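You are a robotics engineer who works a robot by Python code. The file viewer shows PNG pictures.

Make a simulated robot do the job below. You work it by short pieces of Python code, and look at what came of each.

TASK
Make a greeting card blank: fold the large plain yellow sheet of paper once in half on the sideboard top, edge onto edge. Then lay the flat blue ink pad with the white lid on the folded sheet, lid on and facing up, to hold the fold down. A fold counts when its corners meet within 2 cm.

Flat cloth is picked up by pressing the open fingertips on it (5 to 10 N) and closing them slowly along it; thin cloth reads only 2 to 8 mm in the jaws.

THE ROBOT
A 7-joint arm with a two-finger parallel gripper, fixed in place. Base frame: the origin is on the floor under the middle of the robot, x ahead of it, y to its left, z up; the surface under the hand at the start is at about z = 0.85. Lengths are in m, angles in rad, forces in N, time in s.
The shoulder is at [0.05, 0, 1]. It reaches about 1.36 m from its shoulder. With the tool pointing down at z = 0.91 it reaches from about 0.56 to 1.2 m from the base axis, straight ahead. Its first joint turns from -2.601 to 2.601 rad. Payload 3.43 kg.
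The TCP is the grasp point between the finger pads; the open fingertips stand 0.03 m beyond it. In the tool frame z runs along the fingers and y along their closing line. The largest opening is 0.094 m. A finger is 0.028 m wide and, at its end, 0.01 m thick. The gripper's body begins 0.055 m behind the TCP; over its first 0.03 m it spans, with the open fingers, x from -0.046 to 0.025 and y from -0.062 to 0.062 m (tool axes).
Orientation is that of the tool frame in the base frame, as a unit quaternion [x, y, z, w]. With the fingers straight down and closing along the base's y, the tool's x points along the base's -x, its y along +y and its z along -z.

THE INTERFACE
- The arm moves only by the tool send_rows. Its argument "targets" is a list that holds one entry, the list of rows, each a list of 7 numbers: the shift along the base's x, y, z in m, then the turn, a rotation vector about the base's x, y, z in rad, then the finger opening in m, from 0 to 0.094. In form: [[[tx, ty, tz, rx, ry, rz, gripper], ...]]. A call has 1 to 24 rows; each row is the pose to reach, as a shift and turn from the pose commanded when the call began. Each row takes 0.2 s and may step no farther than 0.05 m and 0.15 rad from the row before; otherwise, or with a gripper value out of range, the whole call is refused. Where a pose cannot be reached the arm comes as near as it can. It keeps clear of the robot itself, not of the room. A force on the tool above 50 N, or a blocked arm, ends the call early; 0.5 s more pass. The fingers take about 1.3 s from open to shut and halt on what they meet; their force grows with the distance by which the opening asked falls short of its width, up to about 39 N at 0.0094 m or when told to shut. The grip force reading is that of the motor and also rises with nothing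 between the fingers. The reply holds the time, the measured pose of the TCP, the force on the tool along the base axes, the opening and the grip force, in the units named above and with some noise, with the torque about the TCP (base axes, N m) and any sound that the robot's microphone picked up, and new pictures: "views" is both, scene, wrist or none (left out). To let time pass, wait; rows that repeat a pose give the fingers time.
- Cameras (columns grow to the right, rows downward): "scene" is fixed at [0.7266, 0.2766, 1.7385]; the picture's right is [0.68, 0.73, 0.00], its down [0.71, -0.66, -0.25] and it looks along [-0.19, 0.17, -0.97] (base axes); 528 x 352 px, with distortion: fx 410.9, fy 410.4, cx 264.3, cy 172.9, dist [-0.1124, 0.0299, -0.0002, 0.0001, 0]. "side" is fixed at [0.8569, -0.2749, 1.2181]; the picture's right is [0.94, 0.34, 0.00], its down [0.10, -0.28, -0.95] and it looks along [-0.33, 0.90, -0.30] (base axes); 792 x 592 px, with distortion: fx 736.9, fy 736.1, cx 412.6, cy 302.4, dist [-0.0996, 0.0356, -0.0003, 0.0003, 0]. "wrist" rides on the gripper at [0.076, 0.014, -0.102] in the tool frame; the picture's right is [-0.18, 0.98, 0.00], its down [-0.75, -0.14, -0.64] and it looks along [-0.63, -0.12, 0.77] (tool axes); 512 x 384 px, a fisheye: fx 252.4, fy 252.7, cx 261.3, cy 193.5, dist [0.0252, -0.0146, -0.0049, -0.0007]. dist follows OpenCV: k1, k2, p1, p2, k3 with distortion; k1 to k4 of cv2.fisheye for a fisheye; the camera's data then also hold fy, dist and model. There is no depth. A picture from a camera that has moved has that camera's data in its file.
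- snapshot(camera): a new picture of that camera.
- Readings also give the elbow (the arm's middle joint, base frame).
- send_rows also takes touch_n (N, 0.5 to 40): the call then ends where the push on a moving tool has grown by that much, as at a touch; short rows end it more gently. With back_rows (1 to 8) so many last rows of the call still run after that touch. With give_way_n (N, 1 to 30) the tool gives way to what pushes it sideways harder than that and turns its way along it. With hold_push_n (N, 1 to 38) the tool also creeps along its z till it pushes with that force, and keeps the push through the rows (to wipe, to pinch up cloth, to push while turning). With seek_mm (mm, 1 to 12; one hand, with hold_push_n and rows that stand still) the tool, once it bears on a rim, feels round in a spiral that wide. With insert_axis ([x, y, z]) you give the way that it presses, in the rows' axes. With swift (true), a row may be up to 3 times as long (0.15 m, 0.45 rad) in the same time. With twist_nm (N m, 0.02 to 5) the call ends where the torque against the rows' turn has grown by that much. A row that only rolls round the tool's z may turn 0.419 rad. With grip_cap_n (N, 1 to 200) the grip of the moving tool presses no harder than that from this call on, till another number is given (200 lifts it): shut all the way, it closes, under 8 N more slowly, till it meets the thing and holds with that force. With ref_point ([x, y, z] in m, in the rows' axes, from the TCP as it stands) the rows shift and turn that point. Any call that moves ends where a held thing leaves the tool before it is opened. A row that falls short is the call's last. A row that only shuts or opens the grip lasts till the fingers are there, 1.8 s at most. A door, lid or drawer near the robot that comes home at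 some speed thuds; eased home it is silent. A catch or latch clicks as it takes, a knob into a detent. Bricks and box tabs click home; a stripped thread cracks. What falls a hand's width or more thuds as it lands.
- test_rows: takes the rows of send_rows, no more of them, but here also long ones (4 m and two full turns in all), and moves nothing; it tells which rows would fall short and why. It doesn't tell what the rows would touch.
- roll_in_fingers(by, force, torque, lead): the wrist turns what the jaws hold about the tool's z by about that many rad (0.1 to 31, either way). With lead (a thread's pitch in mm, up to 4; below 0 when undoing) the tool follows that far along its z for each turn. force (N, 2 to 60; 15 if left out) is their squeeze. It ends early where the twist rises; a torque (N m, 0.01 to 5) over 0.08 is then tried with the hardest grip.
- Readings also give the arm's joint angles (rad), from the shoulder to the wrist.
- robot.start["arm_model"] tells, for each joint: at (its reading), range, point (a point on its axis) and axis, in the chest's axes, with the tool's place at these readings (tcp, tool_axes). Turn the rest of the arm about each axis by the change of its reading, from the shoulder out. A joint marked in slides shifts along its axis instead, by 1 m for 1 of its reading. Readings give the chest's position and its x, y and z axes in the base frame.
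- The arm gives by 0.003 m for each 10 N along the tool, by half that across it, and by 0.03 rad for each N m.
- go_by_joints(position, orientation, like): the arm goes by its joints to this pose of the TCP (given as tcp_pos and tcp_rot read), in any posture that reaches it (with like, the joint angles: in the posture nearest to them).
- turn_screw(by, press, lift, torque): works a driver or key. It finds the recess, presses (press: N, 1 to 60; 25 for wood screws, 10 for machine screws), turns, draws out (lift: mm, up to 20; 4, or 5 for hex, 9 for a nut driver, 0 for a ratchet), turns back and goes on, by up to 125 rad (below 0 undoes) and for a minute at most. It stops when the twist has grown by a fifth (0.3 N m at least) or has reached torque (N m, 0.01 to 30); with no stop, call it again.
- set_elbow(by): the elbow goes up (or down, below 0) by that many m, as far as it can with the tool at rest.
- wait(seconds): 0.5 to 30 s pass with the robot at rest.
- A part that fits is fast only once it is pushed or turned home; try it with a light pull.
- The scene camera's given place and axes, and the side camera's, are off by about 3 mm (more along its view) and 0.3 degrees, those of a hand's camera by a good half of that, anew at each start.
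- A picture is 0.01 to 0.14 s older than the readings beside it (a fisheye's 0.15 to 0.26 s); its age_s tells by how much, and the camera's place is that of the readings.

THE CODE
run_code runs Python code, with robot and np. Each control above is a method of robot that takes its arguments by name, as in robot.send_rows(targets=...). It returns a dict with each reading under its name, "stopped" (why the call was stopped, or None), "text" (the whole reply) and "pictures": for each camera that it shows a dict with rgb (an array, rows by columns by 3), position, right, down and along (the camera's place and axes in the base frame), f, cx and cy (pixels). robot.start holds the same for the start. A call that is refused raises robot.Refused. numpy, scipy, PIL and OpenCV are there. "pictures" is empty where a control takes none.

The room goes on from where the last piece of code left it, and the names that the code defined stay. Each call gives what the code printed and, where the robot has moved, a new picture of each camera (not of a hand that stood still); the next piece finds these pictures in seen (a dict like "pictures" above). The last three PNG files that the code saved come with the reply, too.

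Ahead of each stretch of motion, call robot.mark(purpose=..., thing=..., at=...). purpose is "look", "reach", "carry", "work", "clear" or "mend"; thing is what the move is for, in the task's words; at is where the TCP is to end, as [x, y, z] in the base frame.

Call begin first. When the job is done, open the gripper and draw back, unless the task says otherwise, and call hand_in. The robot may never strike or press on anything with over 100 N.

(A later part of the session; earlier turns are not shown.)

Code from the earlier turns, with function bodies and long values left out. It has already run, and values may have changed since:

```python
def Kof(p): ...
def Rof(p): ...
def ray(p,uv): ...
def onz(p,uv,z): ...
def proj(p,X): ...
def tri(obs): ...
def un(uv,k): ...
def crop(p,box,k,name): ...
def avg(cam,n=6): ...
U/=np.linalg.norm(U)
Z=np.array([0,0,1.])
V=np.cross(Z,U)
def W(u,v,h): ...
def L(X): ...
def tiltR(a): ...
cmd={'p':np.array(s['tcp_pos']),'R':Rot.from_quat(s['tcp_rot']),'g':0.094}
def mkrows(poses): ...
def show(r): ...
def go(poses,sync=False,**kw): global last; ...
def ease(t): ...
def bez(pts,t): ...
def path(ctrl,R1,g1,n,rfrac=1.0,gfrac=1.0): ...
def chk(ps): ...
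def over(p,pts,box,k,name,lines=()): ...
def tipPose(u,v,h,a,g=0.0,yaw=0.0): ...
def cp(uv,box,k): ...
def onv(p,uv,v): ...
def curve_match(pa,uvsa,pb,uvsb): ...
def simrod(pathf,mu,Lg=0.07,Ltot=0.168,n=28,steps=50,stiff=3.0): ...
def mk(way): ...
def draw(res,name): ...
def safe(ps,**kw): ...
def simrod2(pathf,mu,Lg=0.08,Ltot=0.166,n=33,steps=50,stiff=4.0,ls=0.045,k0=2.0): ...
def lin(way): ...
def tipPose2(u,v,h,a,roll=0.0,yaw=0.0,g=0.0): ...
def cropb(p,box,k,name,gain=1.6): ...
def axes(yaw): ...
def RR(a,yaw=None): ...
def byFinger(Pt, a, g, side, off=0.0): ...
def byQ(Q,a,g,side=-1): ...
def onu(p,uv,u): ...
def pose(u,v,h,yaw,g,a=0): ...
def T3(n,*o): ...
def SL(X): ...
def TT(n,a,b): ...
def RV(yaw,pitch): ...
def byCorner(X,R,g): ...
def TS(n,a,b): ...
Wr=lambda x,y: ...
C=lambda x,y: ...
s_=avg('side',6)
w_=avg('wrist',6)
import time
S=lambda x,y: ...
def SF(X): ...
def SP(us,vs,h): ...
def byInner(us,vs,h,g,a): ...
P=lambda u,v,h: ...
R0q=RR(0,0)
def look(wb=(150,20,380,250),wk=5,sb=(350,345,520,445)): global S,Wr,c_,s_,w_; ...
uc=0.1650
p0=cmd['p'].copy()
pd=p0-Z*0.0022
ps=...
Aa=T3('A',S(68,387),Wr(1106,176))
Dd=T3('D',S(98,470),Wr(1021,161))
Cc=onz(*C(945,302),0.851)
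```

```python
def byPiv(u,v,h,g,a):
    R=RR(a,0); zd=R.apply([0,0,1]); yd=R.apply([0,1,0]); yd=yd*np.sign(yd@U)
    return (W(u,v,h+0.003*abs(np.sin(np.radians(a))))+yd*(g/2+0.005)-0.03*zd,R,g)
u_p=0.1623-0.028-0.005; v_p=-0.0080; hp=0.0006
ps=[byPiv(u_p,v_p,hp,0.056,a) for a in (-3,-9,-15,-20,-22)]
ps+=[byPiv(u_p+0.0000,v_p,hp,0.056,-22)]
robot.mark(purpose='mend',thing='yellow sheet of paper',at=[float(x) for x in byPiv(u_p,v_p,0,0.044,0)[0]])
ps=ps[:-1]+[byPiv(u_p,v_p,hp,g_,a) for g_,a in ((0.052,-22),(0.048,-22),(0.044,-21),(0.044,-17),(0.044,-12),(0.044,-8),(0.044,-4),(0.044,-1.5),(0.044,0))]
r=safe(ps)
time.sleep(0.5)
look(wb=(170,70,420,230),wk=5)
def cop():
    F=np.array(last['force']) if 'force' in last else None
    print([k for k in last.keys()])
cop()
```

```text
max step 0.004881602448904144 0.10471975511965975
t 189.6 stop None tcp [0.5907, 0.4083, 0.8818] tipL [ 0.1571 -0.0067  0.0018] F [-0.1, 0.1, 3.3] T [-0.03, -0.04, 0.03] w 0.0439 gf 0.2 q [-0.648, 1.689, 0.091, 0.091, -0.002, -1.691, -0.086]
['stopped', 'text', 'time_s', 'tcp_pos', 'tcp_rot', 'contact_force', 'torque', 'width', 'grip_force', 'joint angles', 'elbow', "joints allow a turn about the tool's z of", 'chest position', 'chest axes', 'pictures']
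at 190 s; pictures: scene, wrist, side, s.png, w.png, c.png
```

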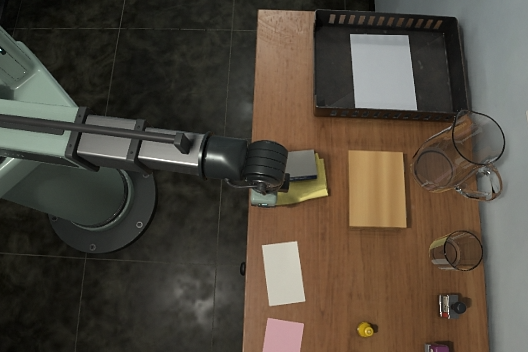

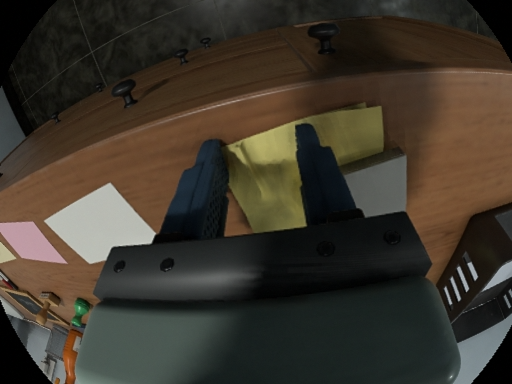

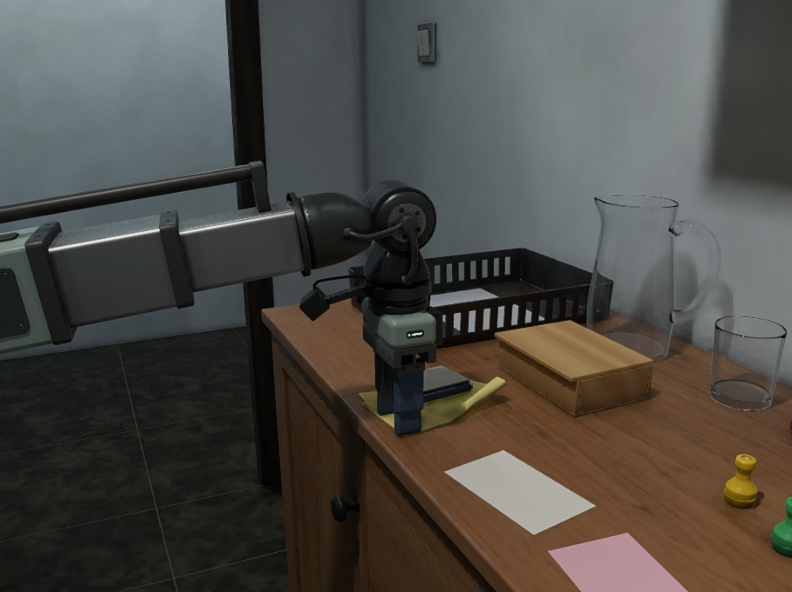

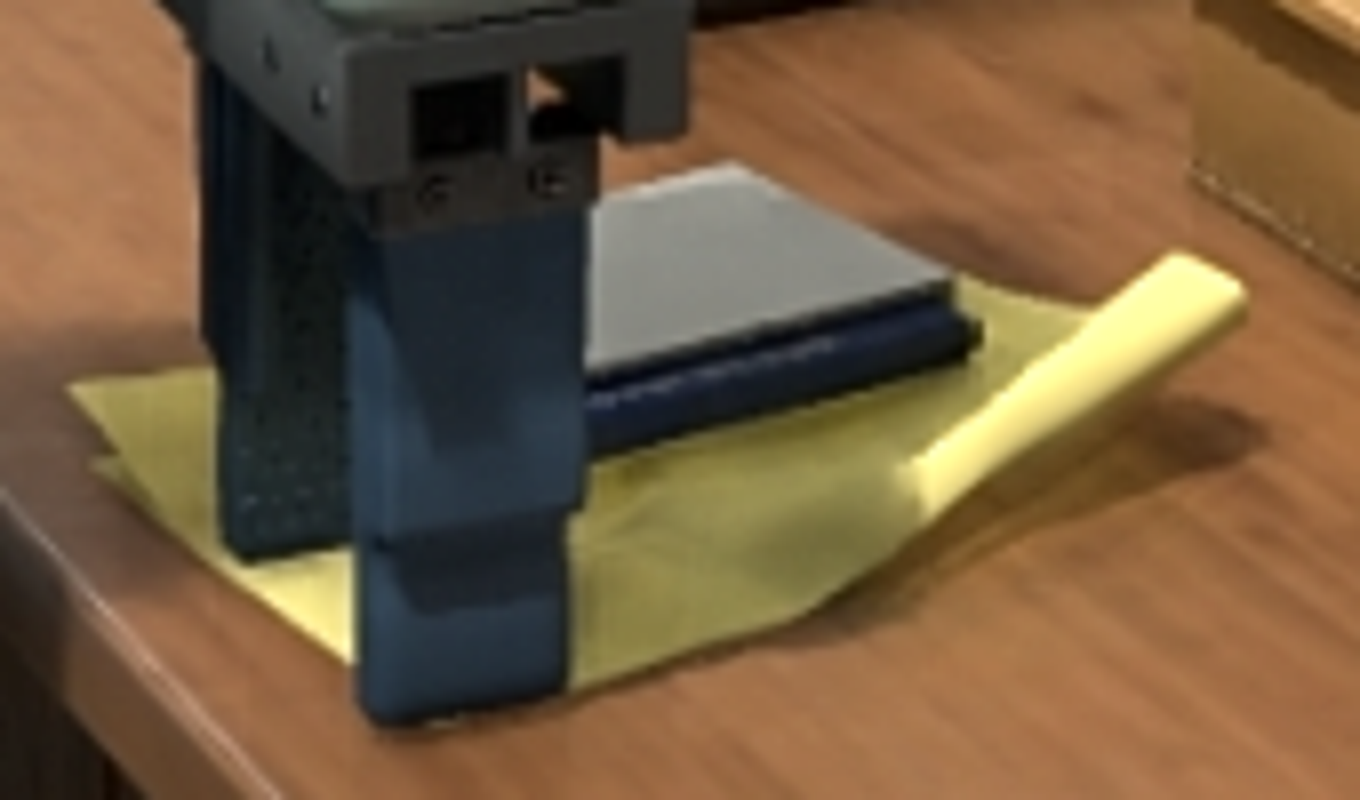

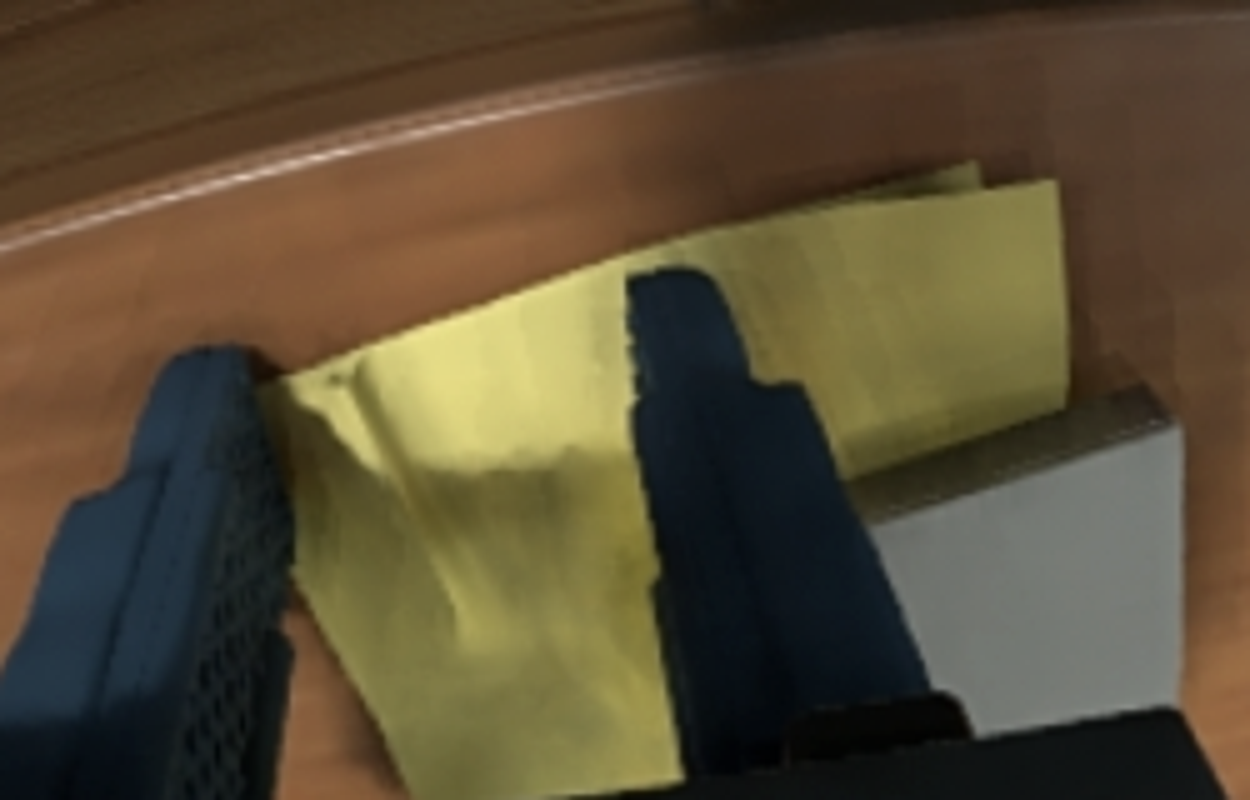

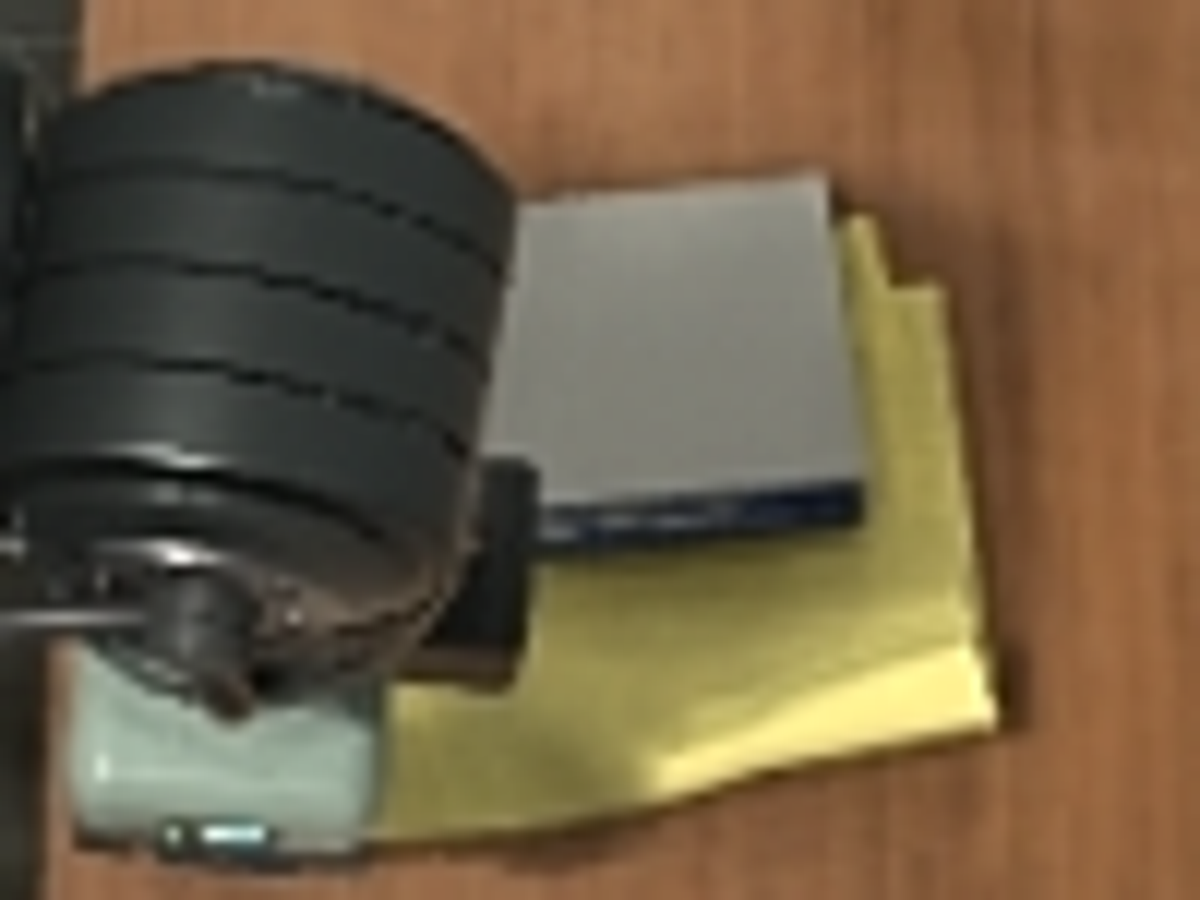

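```python
p0=cmd['p'].copy()
pd=p0-Z*0.0024
ps=[(p0-Z*0.0013,R0q,0.044),(pd,R0q,0.044),(pd,R0q,0.0475),(pd-U*0.00175,R0q,0.051),(pd-U*0.0035,R0q,0.051),(pd-U*0.0035,R0q,0.051)]
r=safe(ps)
time.sleep(0.5)
look(wb=(170,70,420,230),wk=5)
```

```text
max step 0.001750000000000029 0.0
t 190.9 stop None tcp [0.5879, 0.4099, 0.881] tipL [ 0.154  -0.0077  0.001 ] F [1.4, -2.5, 8.8] T [0.09, 0.07, 0.0] w 0.0502 gf 0.0 q [-0.651, 1.689, 0.091, 0.091, 0.0, -1.688, -0.082]
at 191 s; pictures: scene, wrist, side, s.png, w.png, c.png
```

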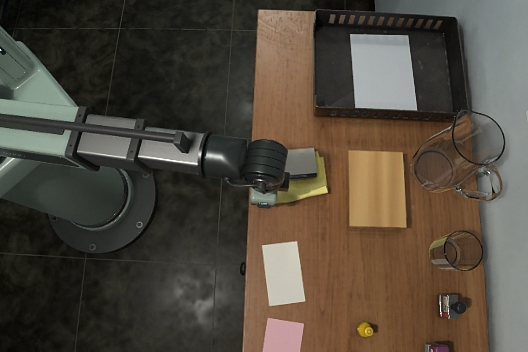

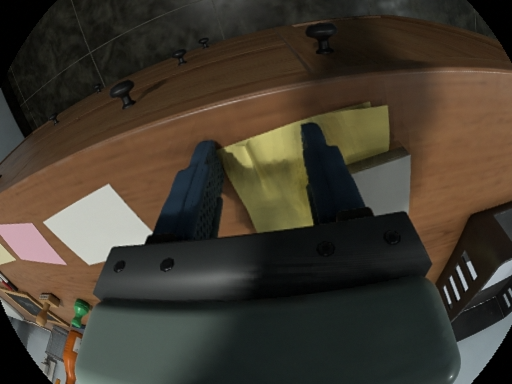

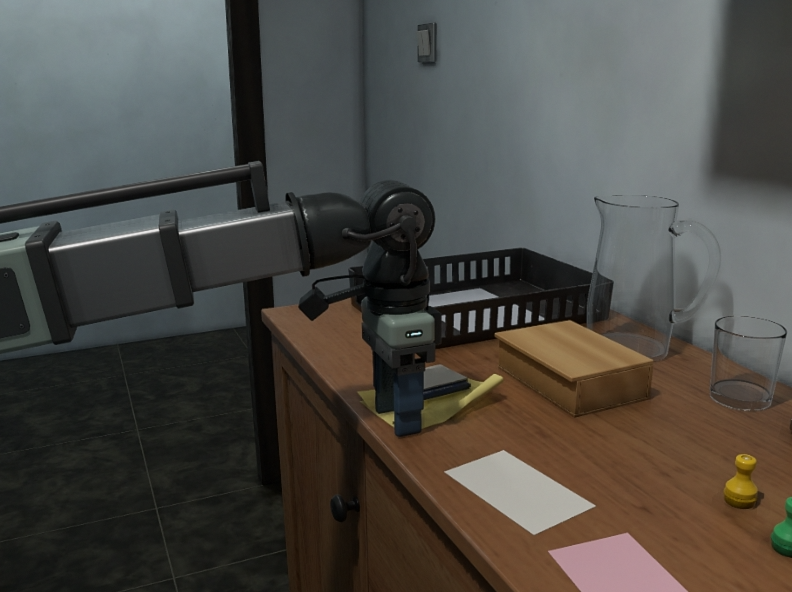

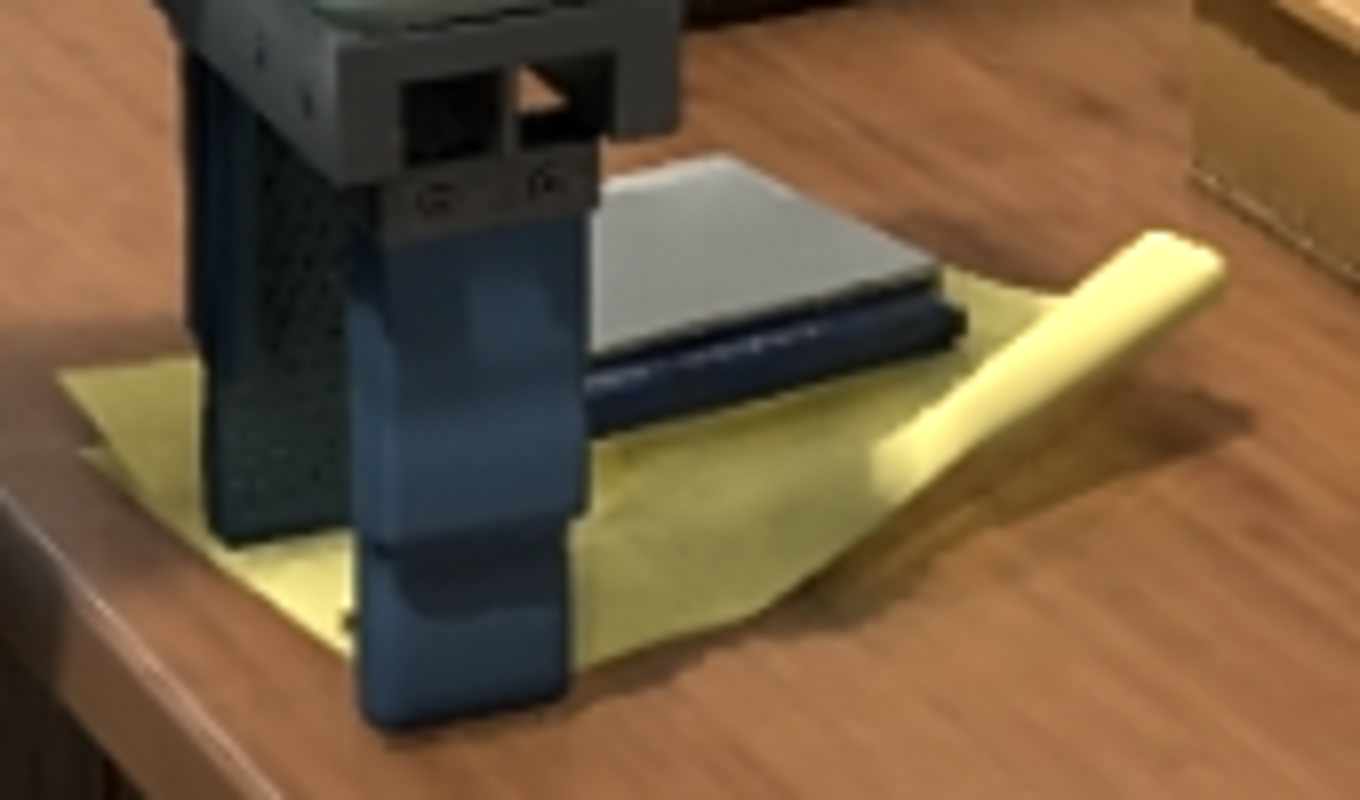

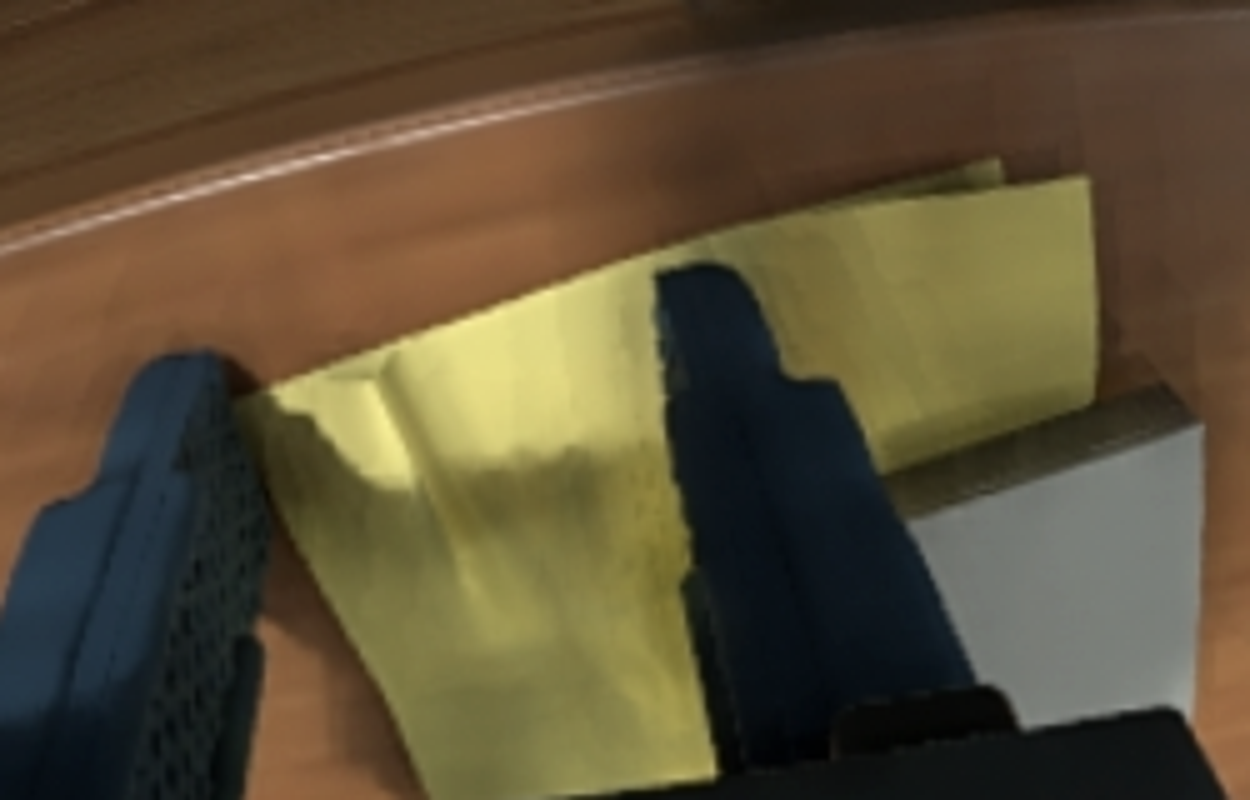

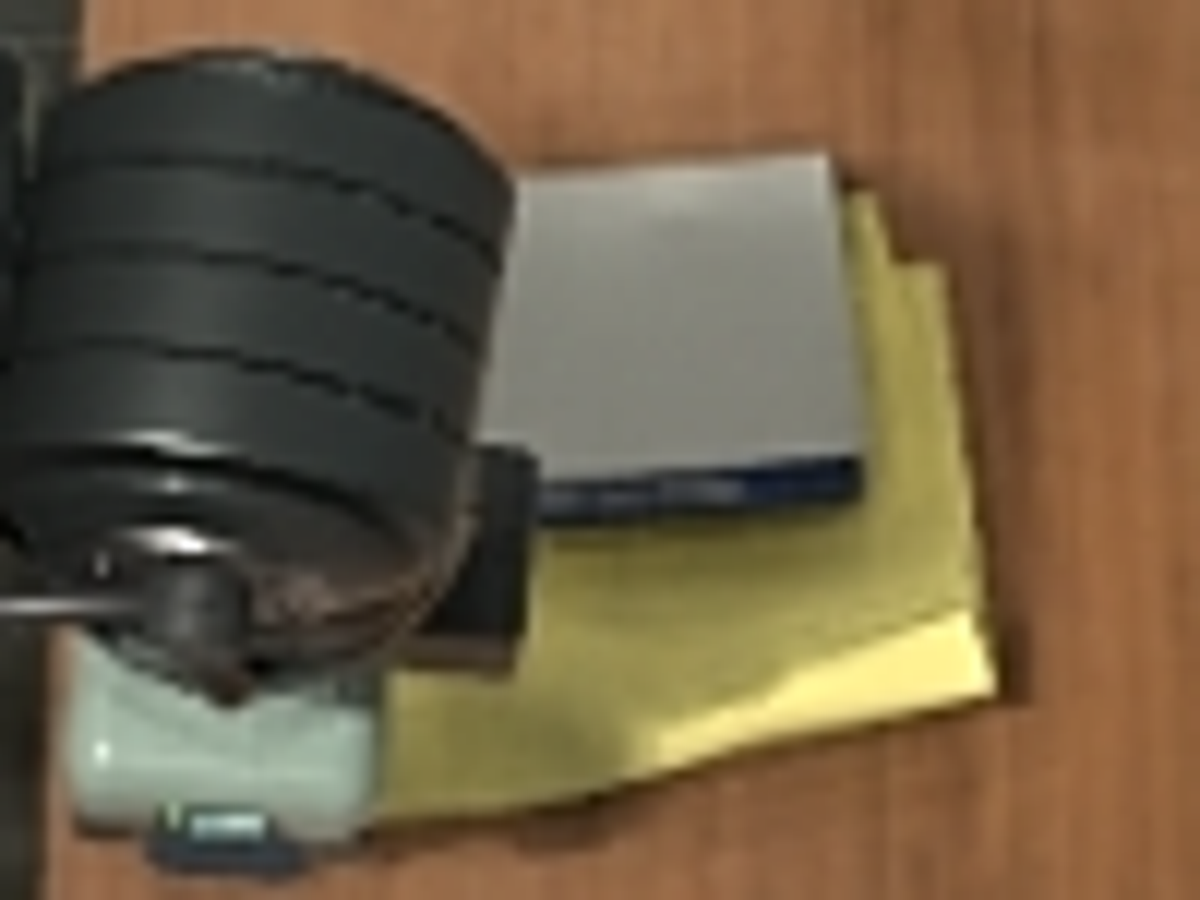

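```python
q=L(cmd['p']); u_p=q[0]-0.0255-0.005+0.0006; v_p=q[1]; hp=0.0006
print(q,u_p)
ps=[byPiv(u_p,v_p,hp,0.051,a) for a in (-3,-9,-15,-20,-22)]
ps+=[byPiv(u_p,v_p,hp,g_,a) for g_,a in ((0.047,-22),(0.043,-22),(0.043,-19),(0.043,-14),(0.043,-9),(0.043,-4),(0.043,-1))]
ps+=[byPiv(u_p,v_p,0.0,0.043,1.0),byPiv(u_p,v_p,-0.0008,0.043,1.5),byPiv(u_p,v_p,-0.0008,0.043,1.5),byPiv(u_p,v_p,-0.0008,0.043,1.5)]
r=safe(ps)
def cop():
    F=np.array(last['contact_force']);T=np.array(last['torque'])
    du=-(T@V+0.03*(F@U))/F[2]; print('N',F[2],'Fu',F@U,'du',du)
cop()
time.sleep(0.3)
look(wb=(170,70,420,230),wk=5)
```

```text
[ 0.1528 -0.008   0.0282] 0.12290000000000002
max step 0.004682755252580039 0.10471975511965975
t 194.1 stop None tcp [0.586, 0.4124, 0.8803] tipL [ 0.1503 -0.0074  0.0003] F [-0.8, -0.3, 8.3] T [-0.17, -0.13, 0.01] w 0.0426 gf 0.0 q [-0.651, 1.691, 0.091, 0.091, 0.021, -1.691, -0.079]
N 8.3 Fu -0.3127446480931956 du 0.02683080041794038
at 194 s; pictures: scene, wrist, side, s.png, w.png, c.png
```

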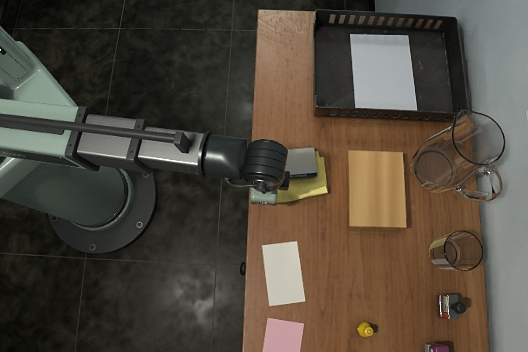

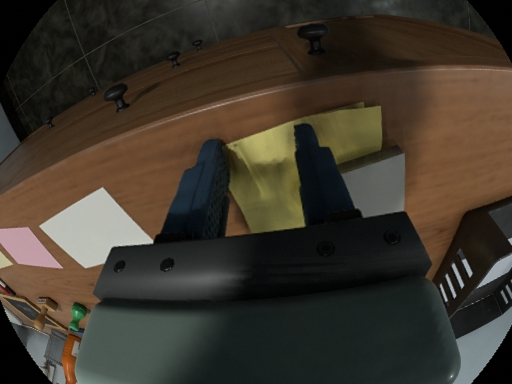

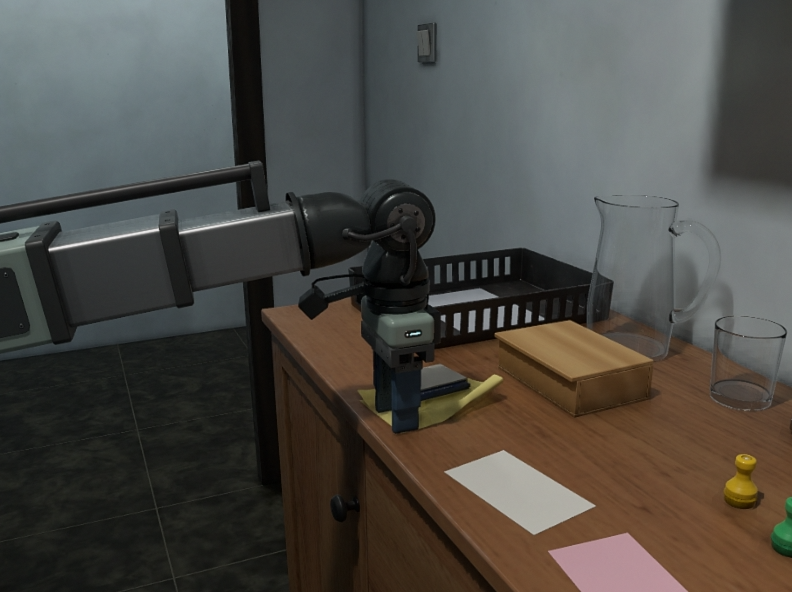

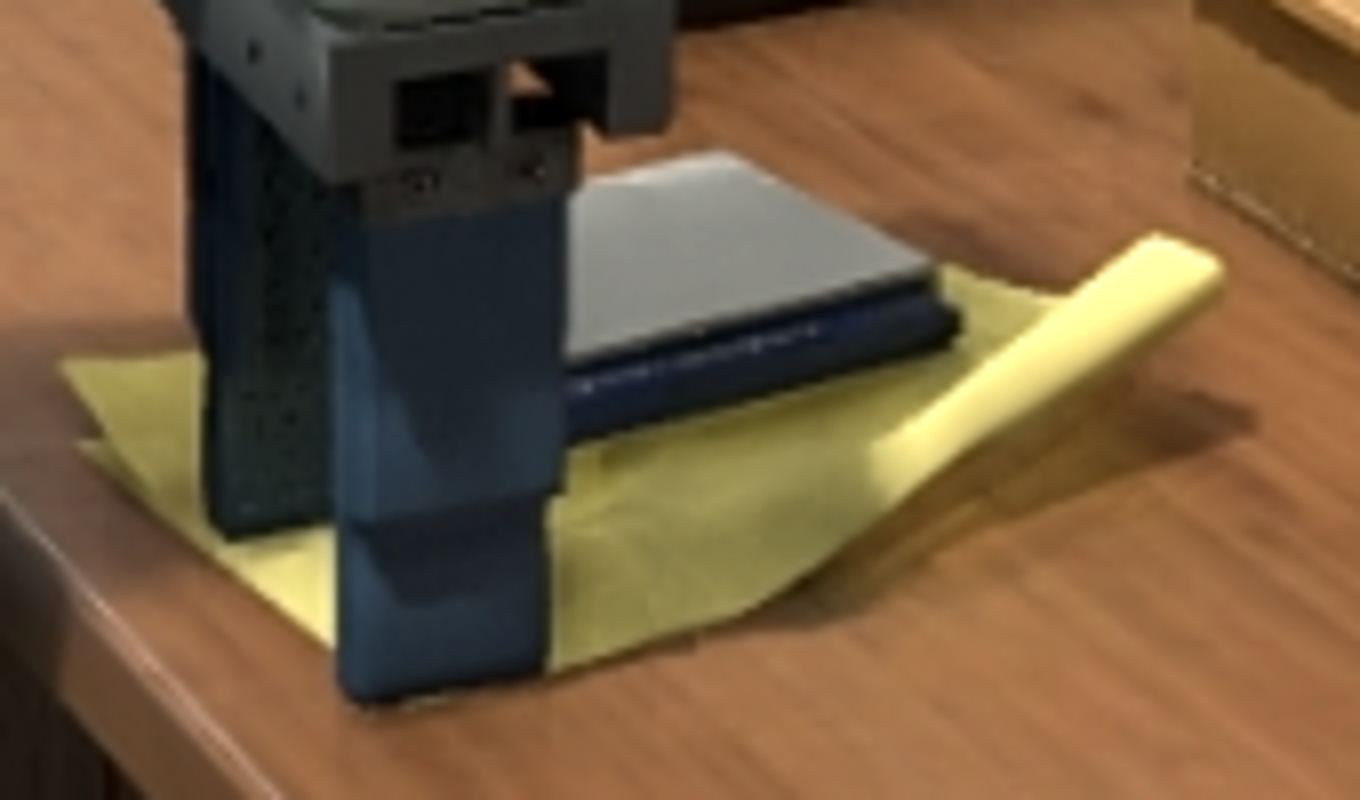

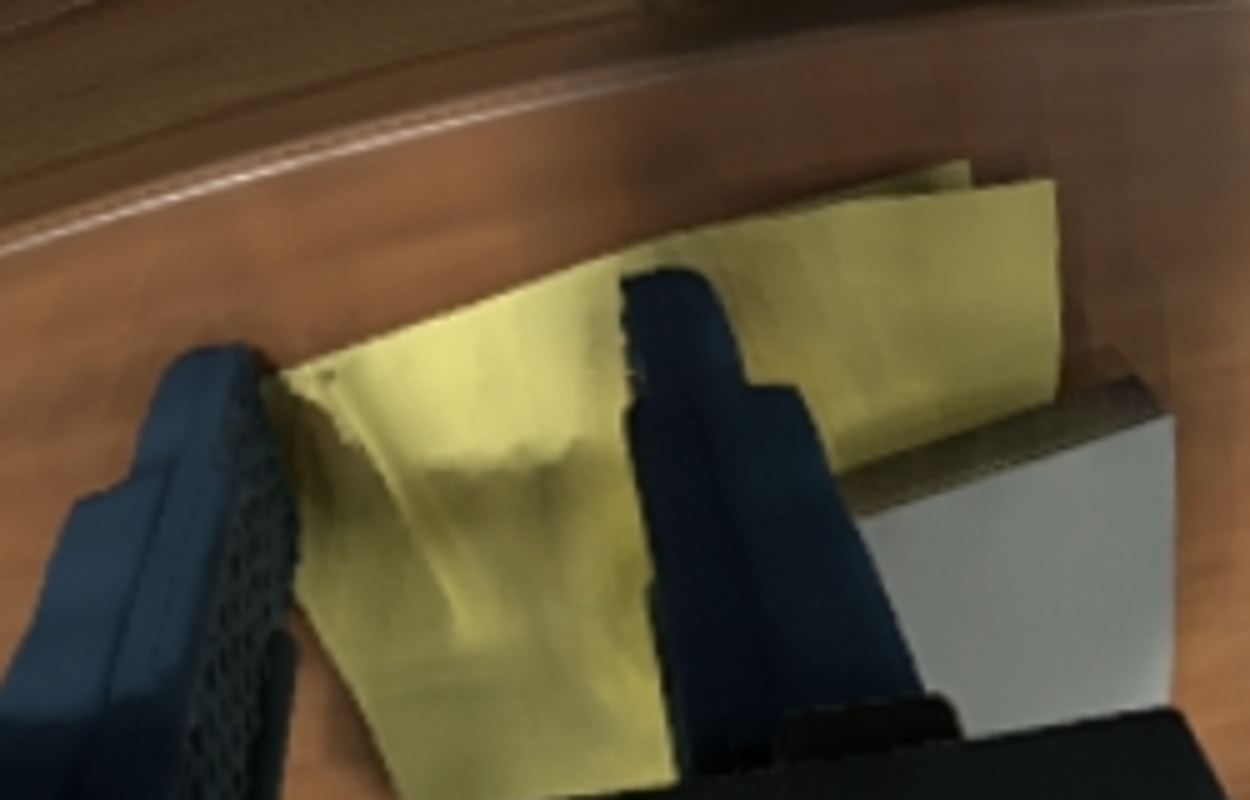

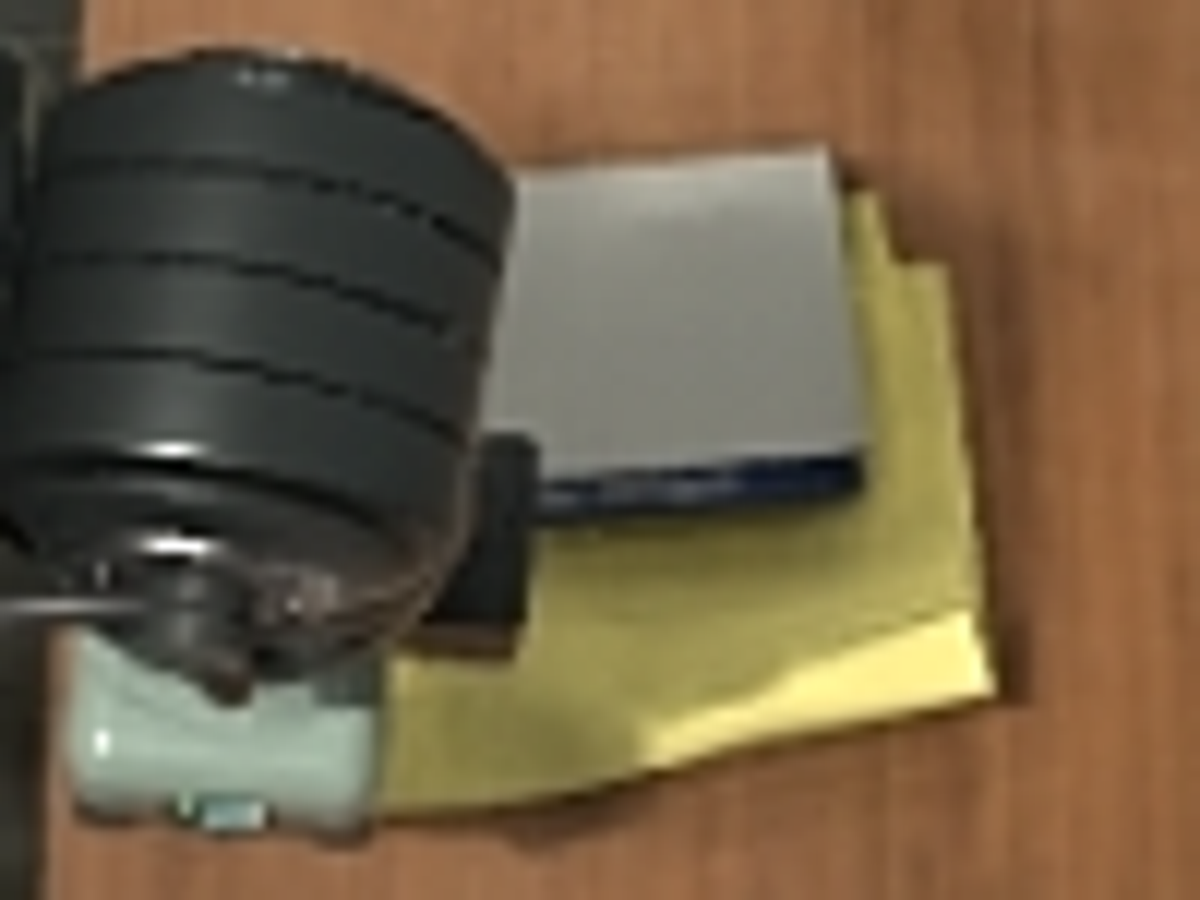

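```python
def byOut(u,v,h,g,a):
    R=RR(a,0); zd=R.apply([0,0,1]); yd=R.apply([0,1,0]); yd=yd*np.sign(yd@U)
    return (W(u,v,h)-yd*(g/2+0.005)-0.03*zd,R,g)
def cop():
    F=np.array(last['contact_force']);T=np.array(last['torque'])
    du=-(T@V+0.03*(F@U))/F[2]; s=last['width']/2+0.005
    Ni=F[2]*(s-du)/(2*s); print('N %.1f Fu %.1f du %.4f inner %.1f outer %.1f'%(F[2],F@U,du,Ni,F[2]-Ni)); return Ni
u_o=u_p+0.053; h_o=-0.0028; a_=0.5
r=safe([byOut(u_o,v_p,h_o,0.043,a_)]*3); Ni=cop()
if Ni<2.2:
    a_=-0.2
    r=safe([byOut(u_o,v_p,h_o,0.043,a_)]*3); Ni=cop()
```

```text
max step 0.0012543403656761311 0.017453292519943295
t 194.8 stop None tcp [0.5857, 0.4127, 0.8799] tipL [ 0.1503 -0.0073 -0.0001] F [-1.5, 0.3, 10.2] T [-0.13, -0.16, 0.0] w 0.0426 gf 0.1 q [-0.654, 1.689, 0.091, 0.091, 0.007, -1.686, -0.075]
N 10.2 Fu -1.2 du 0.0236 inner 0.5 outer 9.7
max step 0.0004890326400984423 0.012217304763960308
t 195.5 stop None tcp [0.5856, 0.4129, 0.8798] tipL [ 0.1502 -0.0073 -0.0002] F [-1.1, 0.1, 11.1] T [0.06, 0.0, -0.02] w 0.0426 gf 0.1 q [-0.658, 1.689, 0.091, 0.091, 0.0, -1.688, -0.075]
N 11.1 Fu -0.8 du -0.0018 inner 5.9 outer 5.2
at 196 s; pictures: scene, wrist, side
```

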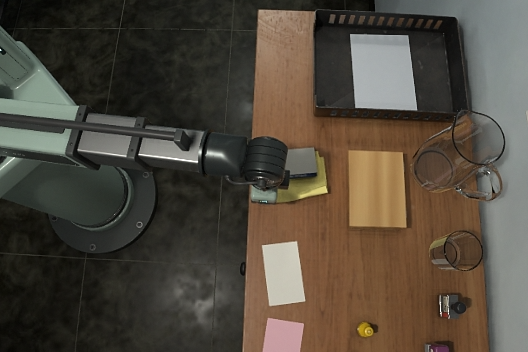

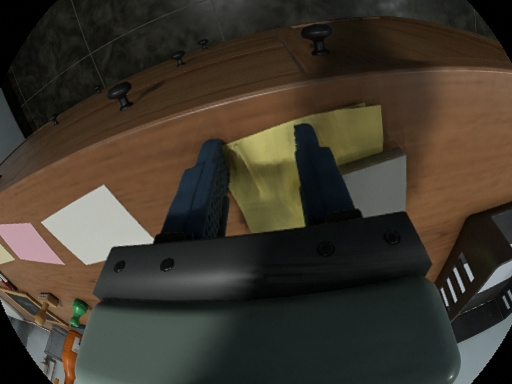

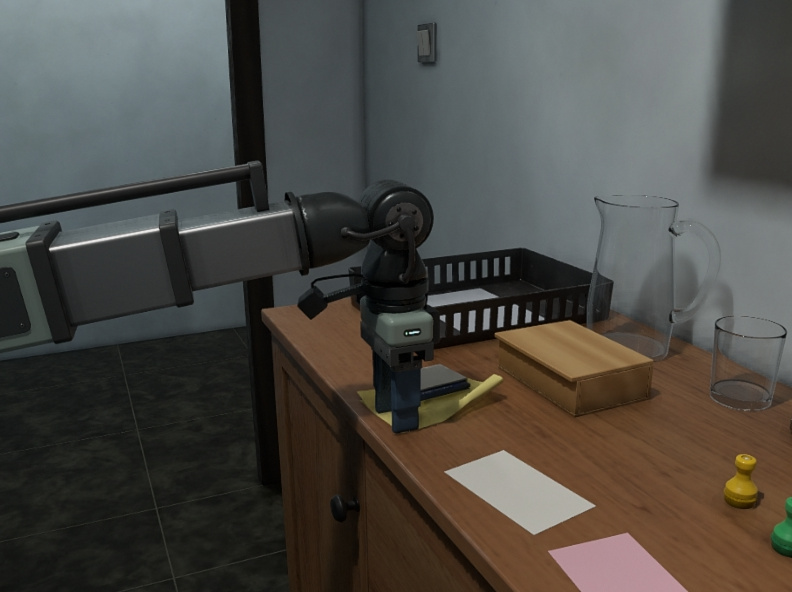

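```python
a_=0.15
ps=[byOut(u_o,v_p,h_o,0.043,a_)]
for g_tcp,g_ in ((0.043,0.0465),(0.0465,0.050),(0.050,0.050),(0.050,0.050),(0.050,0.050)):
    q=byOut(u_o,v_p,h_o,g_tcp,a_); ps.append((q[0],q[1],g_))
r=safe(ps); cop()
time.sleep(0.3)
look(wb=(170,70,420,230),wk=5)
```

```text
max step 0.0017500000000000384 0.006108652381980153
t 196.8 stop None tcp [0.5846, 0.4144, 0.8817] tipL [ 0.1485 -0.007   0.0017] F [2.0, -2.9, 11.7] T [0.0, -0.01, 0.0] w 0.0489 gf 0.0 q [-0.661, 1.689, 0.091, 0.091, 0.0, -1.686, -0.072]
N 11.7 Fu 3.5 du -0.0084 inner 7.5 outer 4.2
at 197 s; pictures: scene, wrist, side, s.png, w.png, c.png
```

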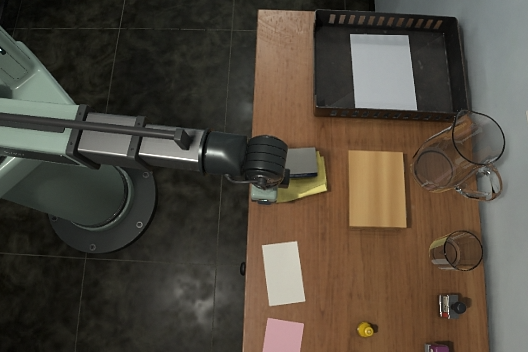

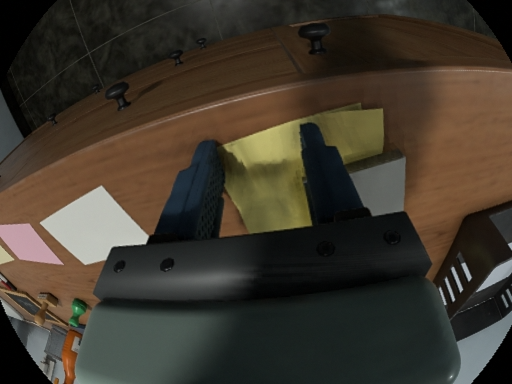

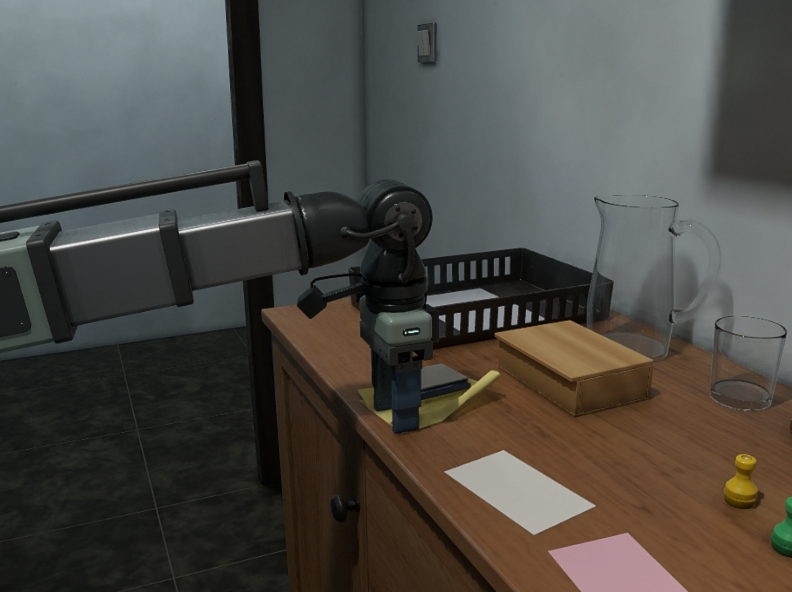

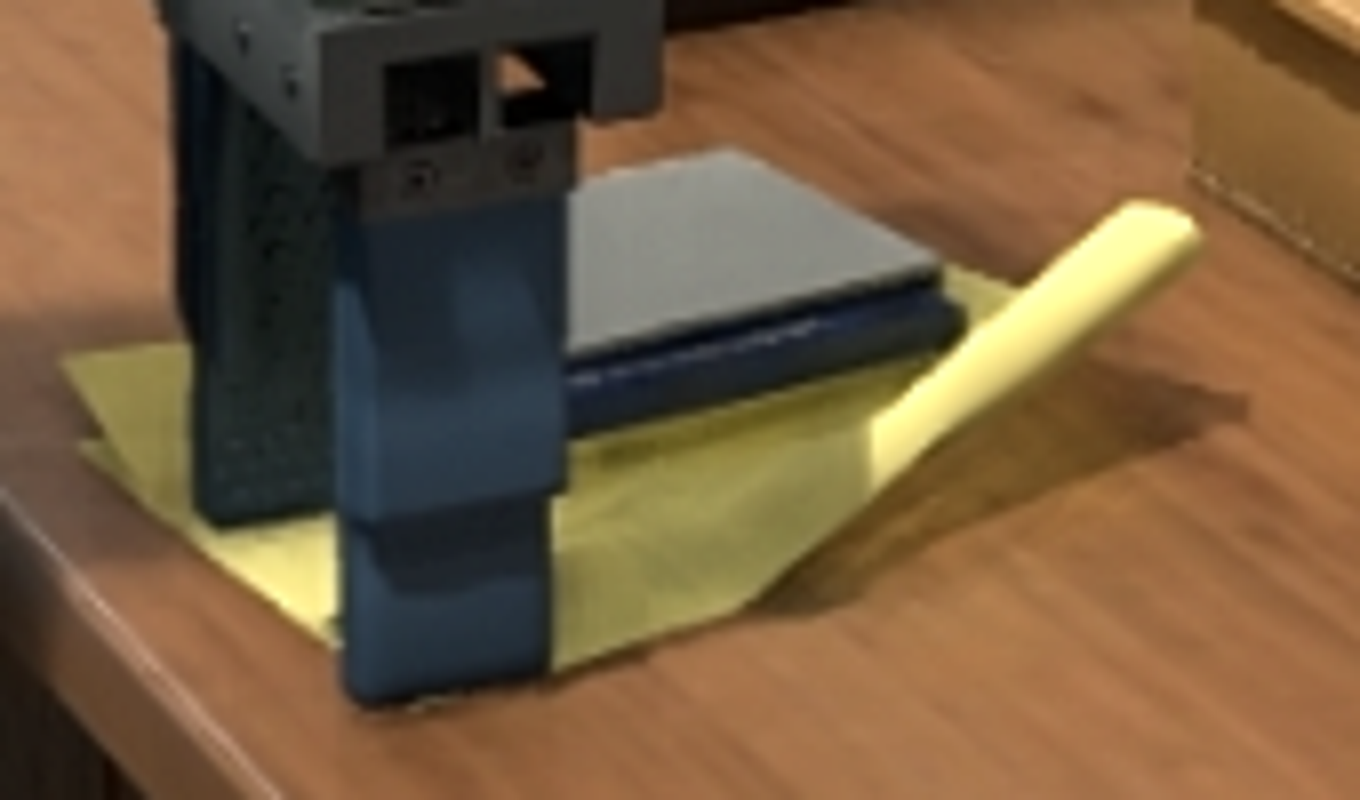

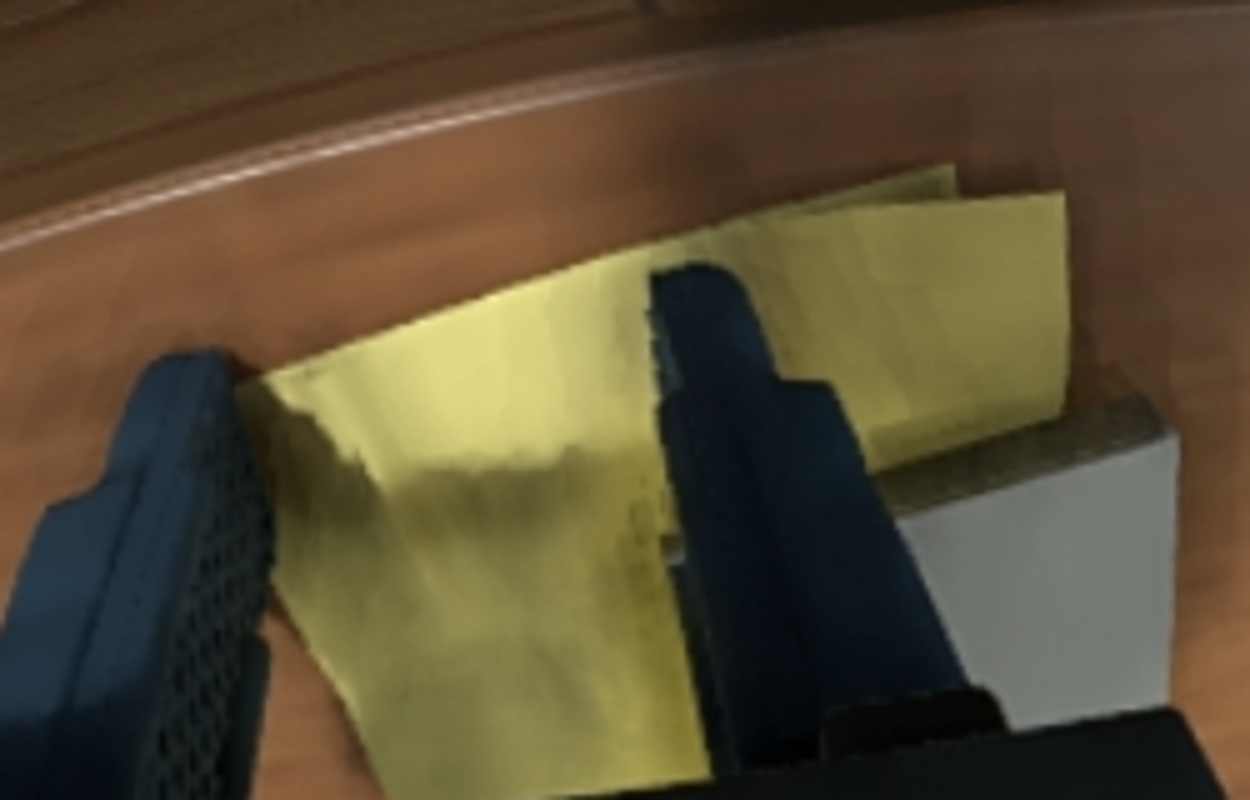

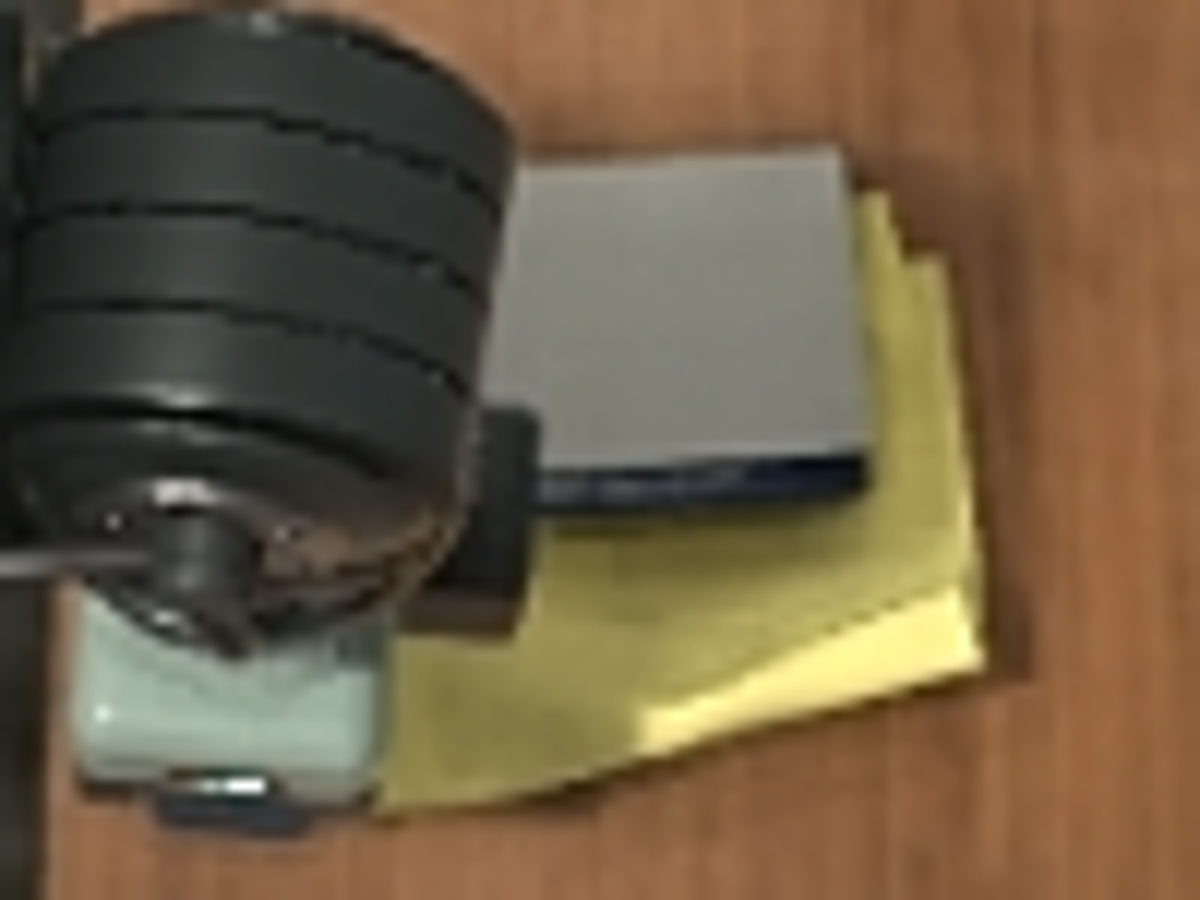

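```python
Aa=T3('A',S(60,358),Wr(1065,191)); Dd=T3('D',S(76,444),Wr(953,164)); print(np.linalg.norm(Aa-Dd),SF(Aa)-SF(Dd))
K2=T3('K2',S(1204,236),C(983,668))
p0=np.array(last['tcp_pos'])
pt=p0+Z*0.058+0.004*V
robot.mark(purpose='clear',thing='yellow sheet of paper',at=[float(x) for x in pt])
ps=[(p0+Z*dz+0.004*V*(dz/0.058),R0q,0.050) for dz in (-0.001,0.002,0.008,0.018,0.032,0.046,0.055,0.058)]
r=safe(ps)
time.sleep(0.7)
look(wb=(170,50,420,230),wk=5)
```

```text
A [ 0.0759 -0.0273  0.0097] [0.0013, 0.0013]
D [ 0.0861 -0.0281  0.0004] [0.0011, 0.0011]
0.013836836915941586 [-0.0099  0.0029  0.0093]
K2 [0.1494 0.1227 0.0348] [0.0017, 0.0017]
max step 0.014033254203619387 0.002617993877991495
t 198.7 stop None tcp [0.5885, 0.4181, 0.9395] tipL [ 0.1483 -0.0017  0.0595] F [-0.6, -0.4, 0.6] T [0.01, 0.05, -0.01] w 0.0496 gf 0.0 q [-0.66, 1.773, 0.098, 0.098, 0.002, -1.77, -0.073]
at 199 s; pictures: scene, wrist, side, s.png, w.png, c.png
```

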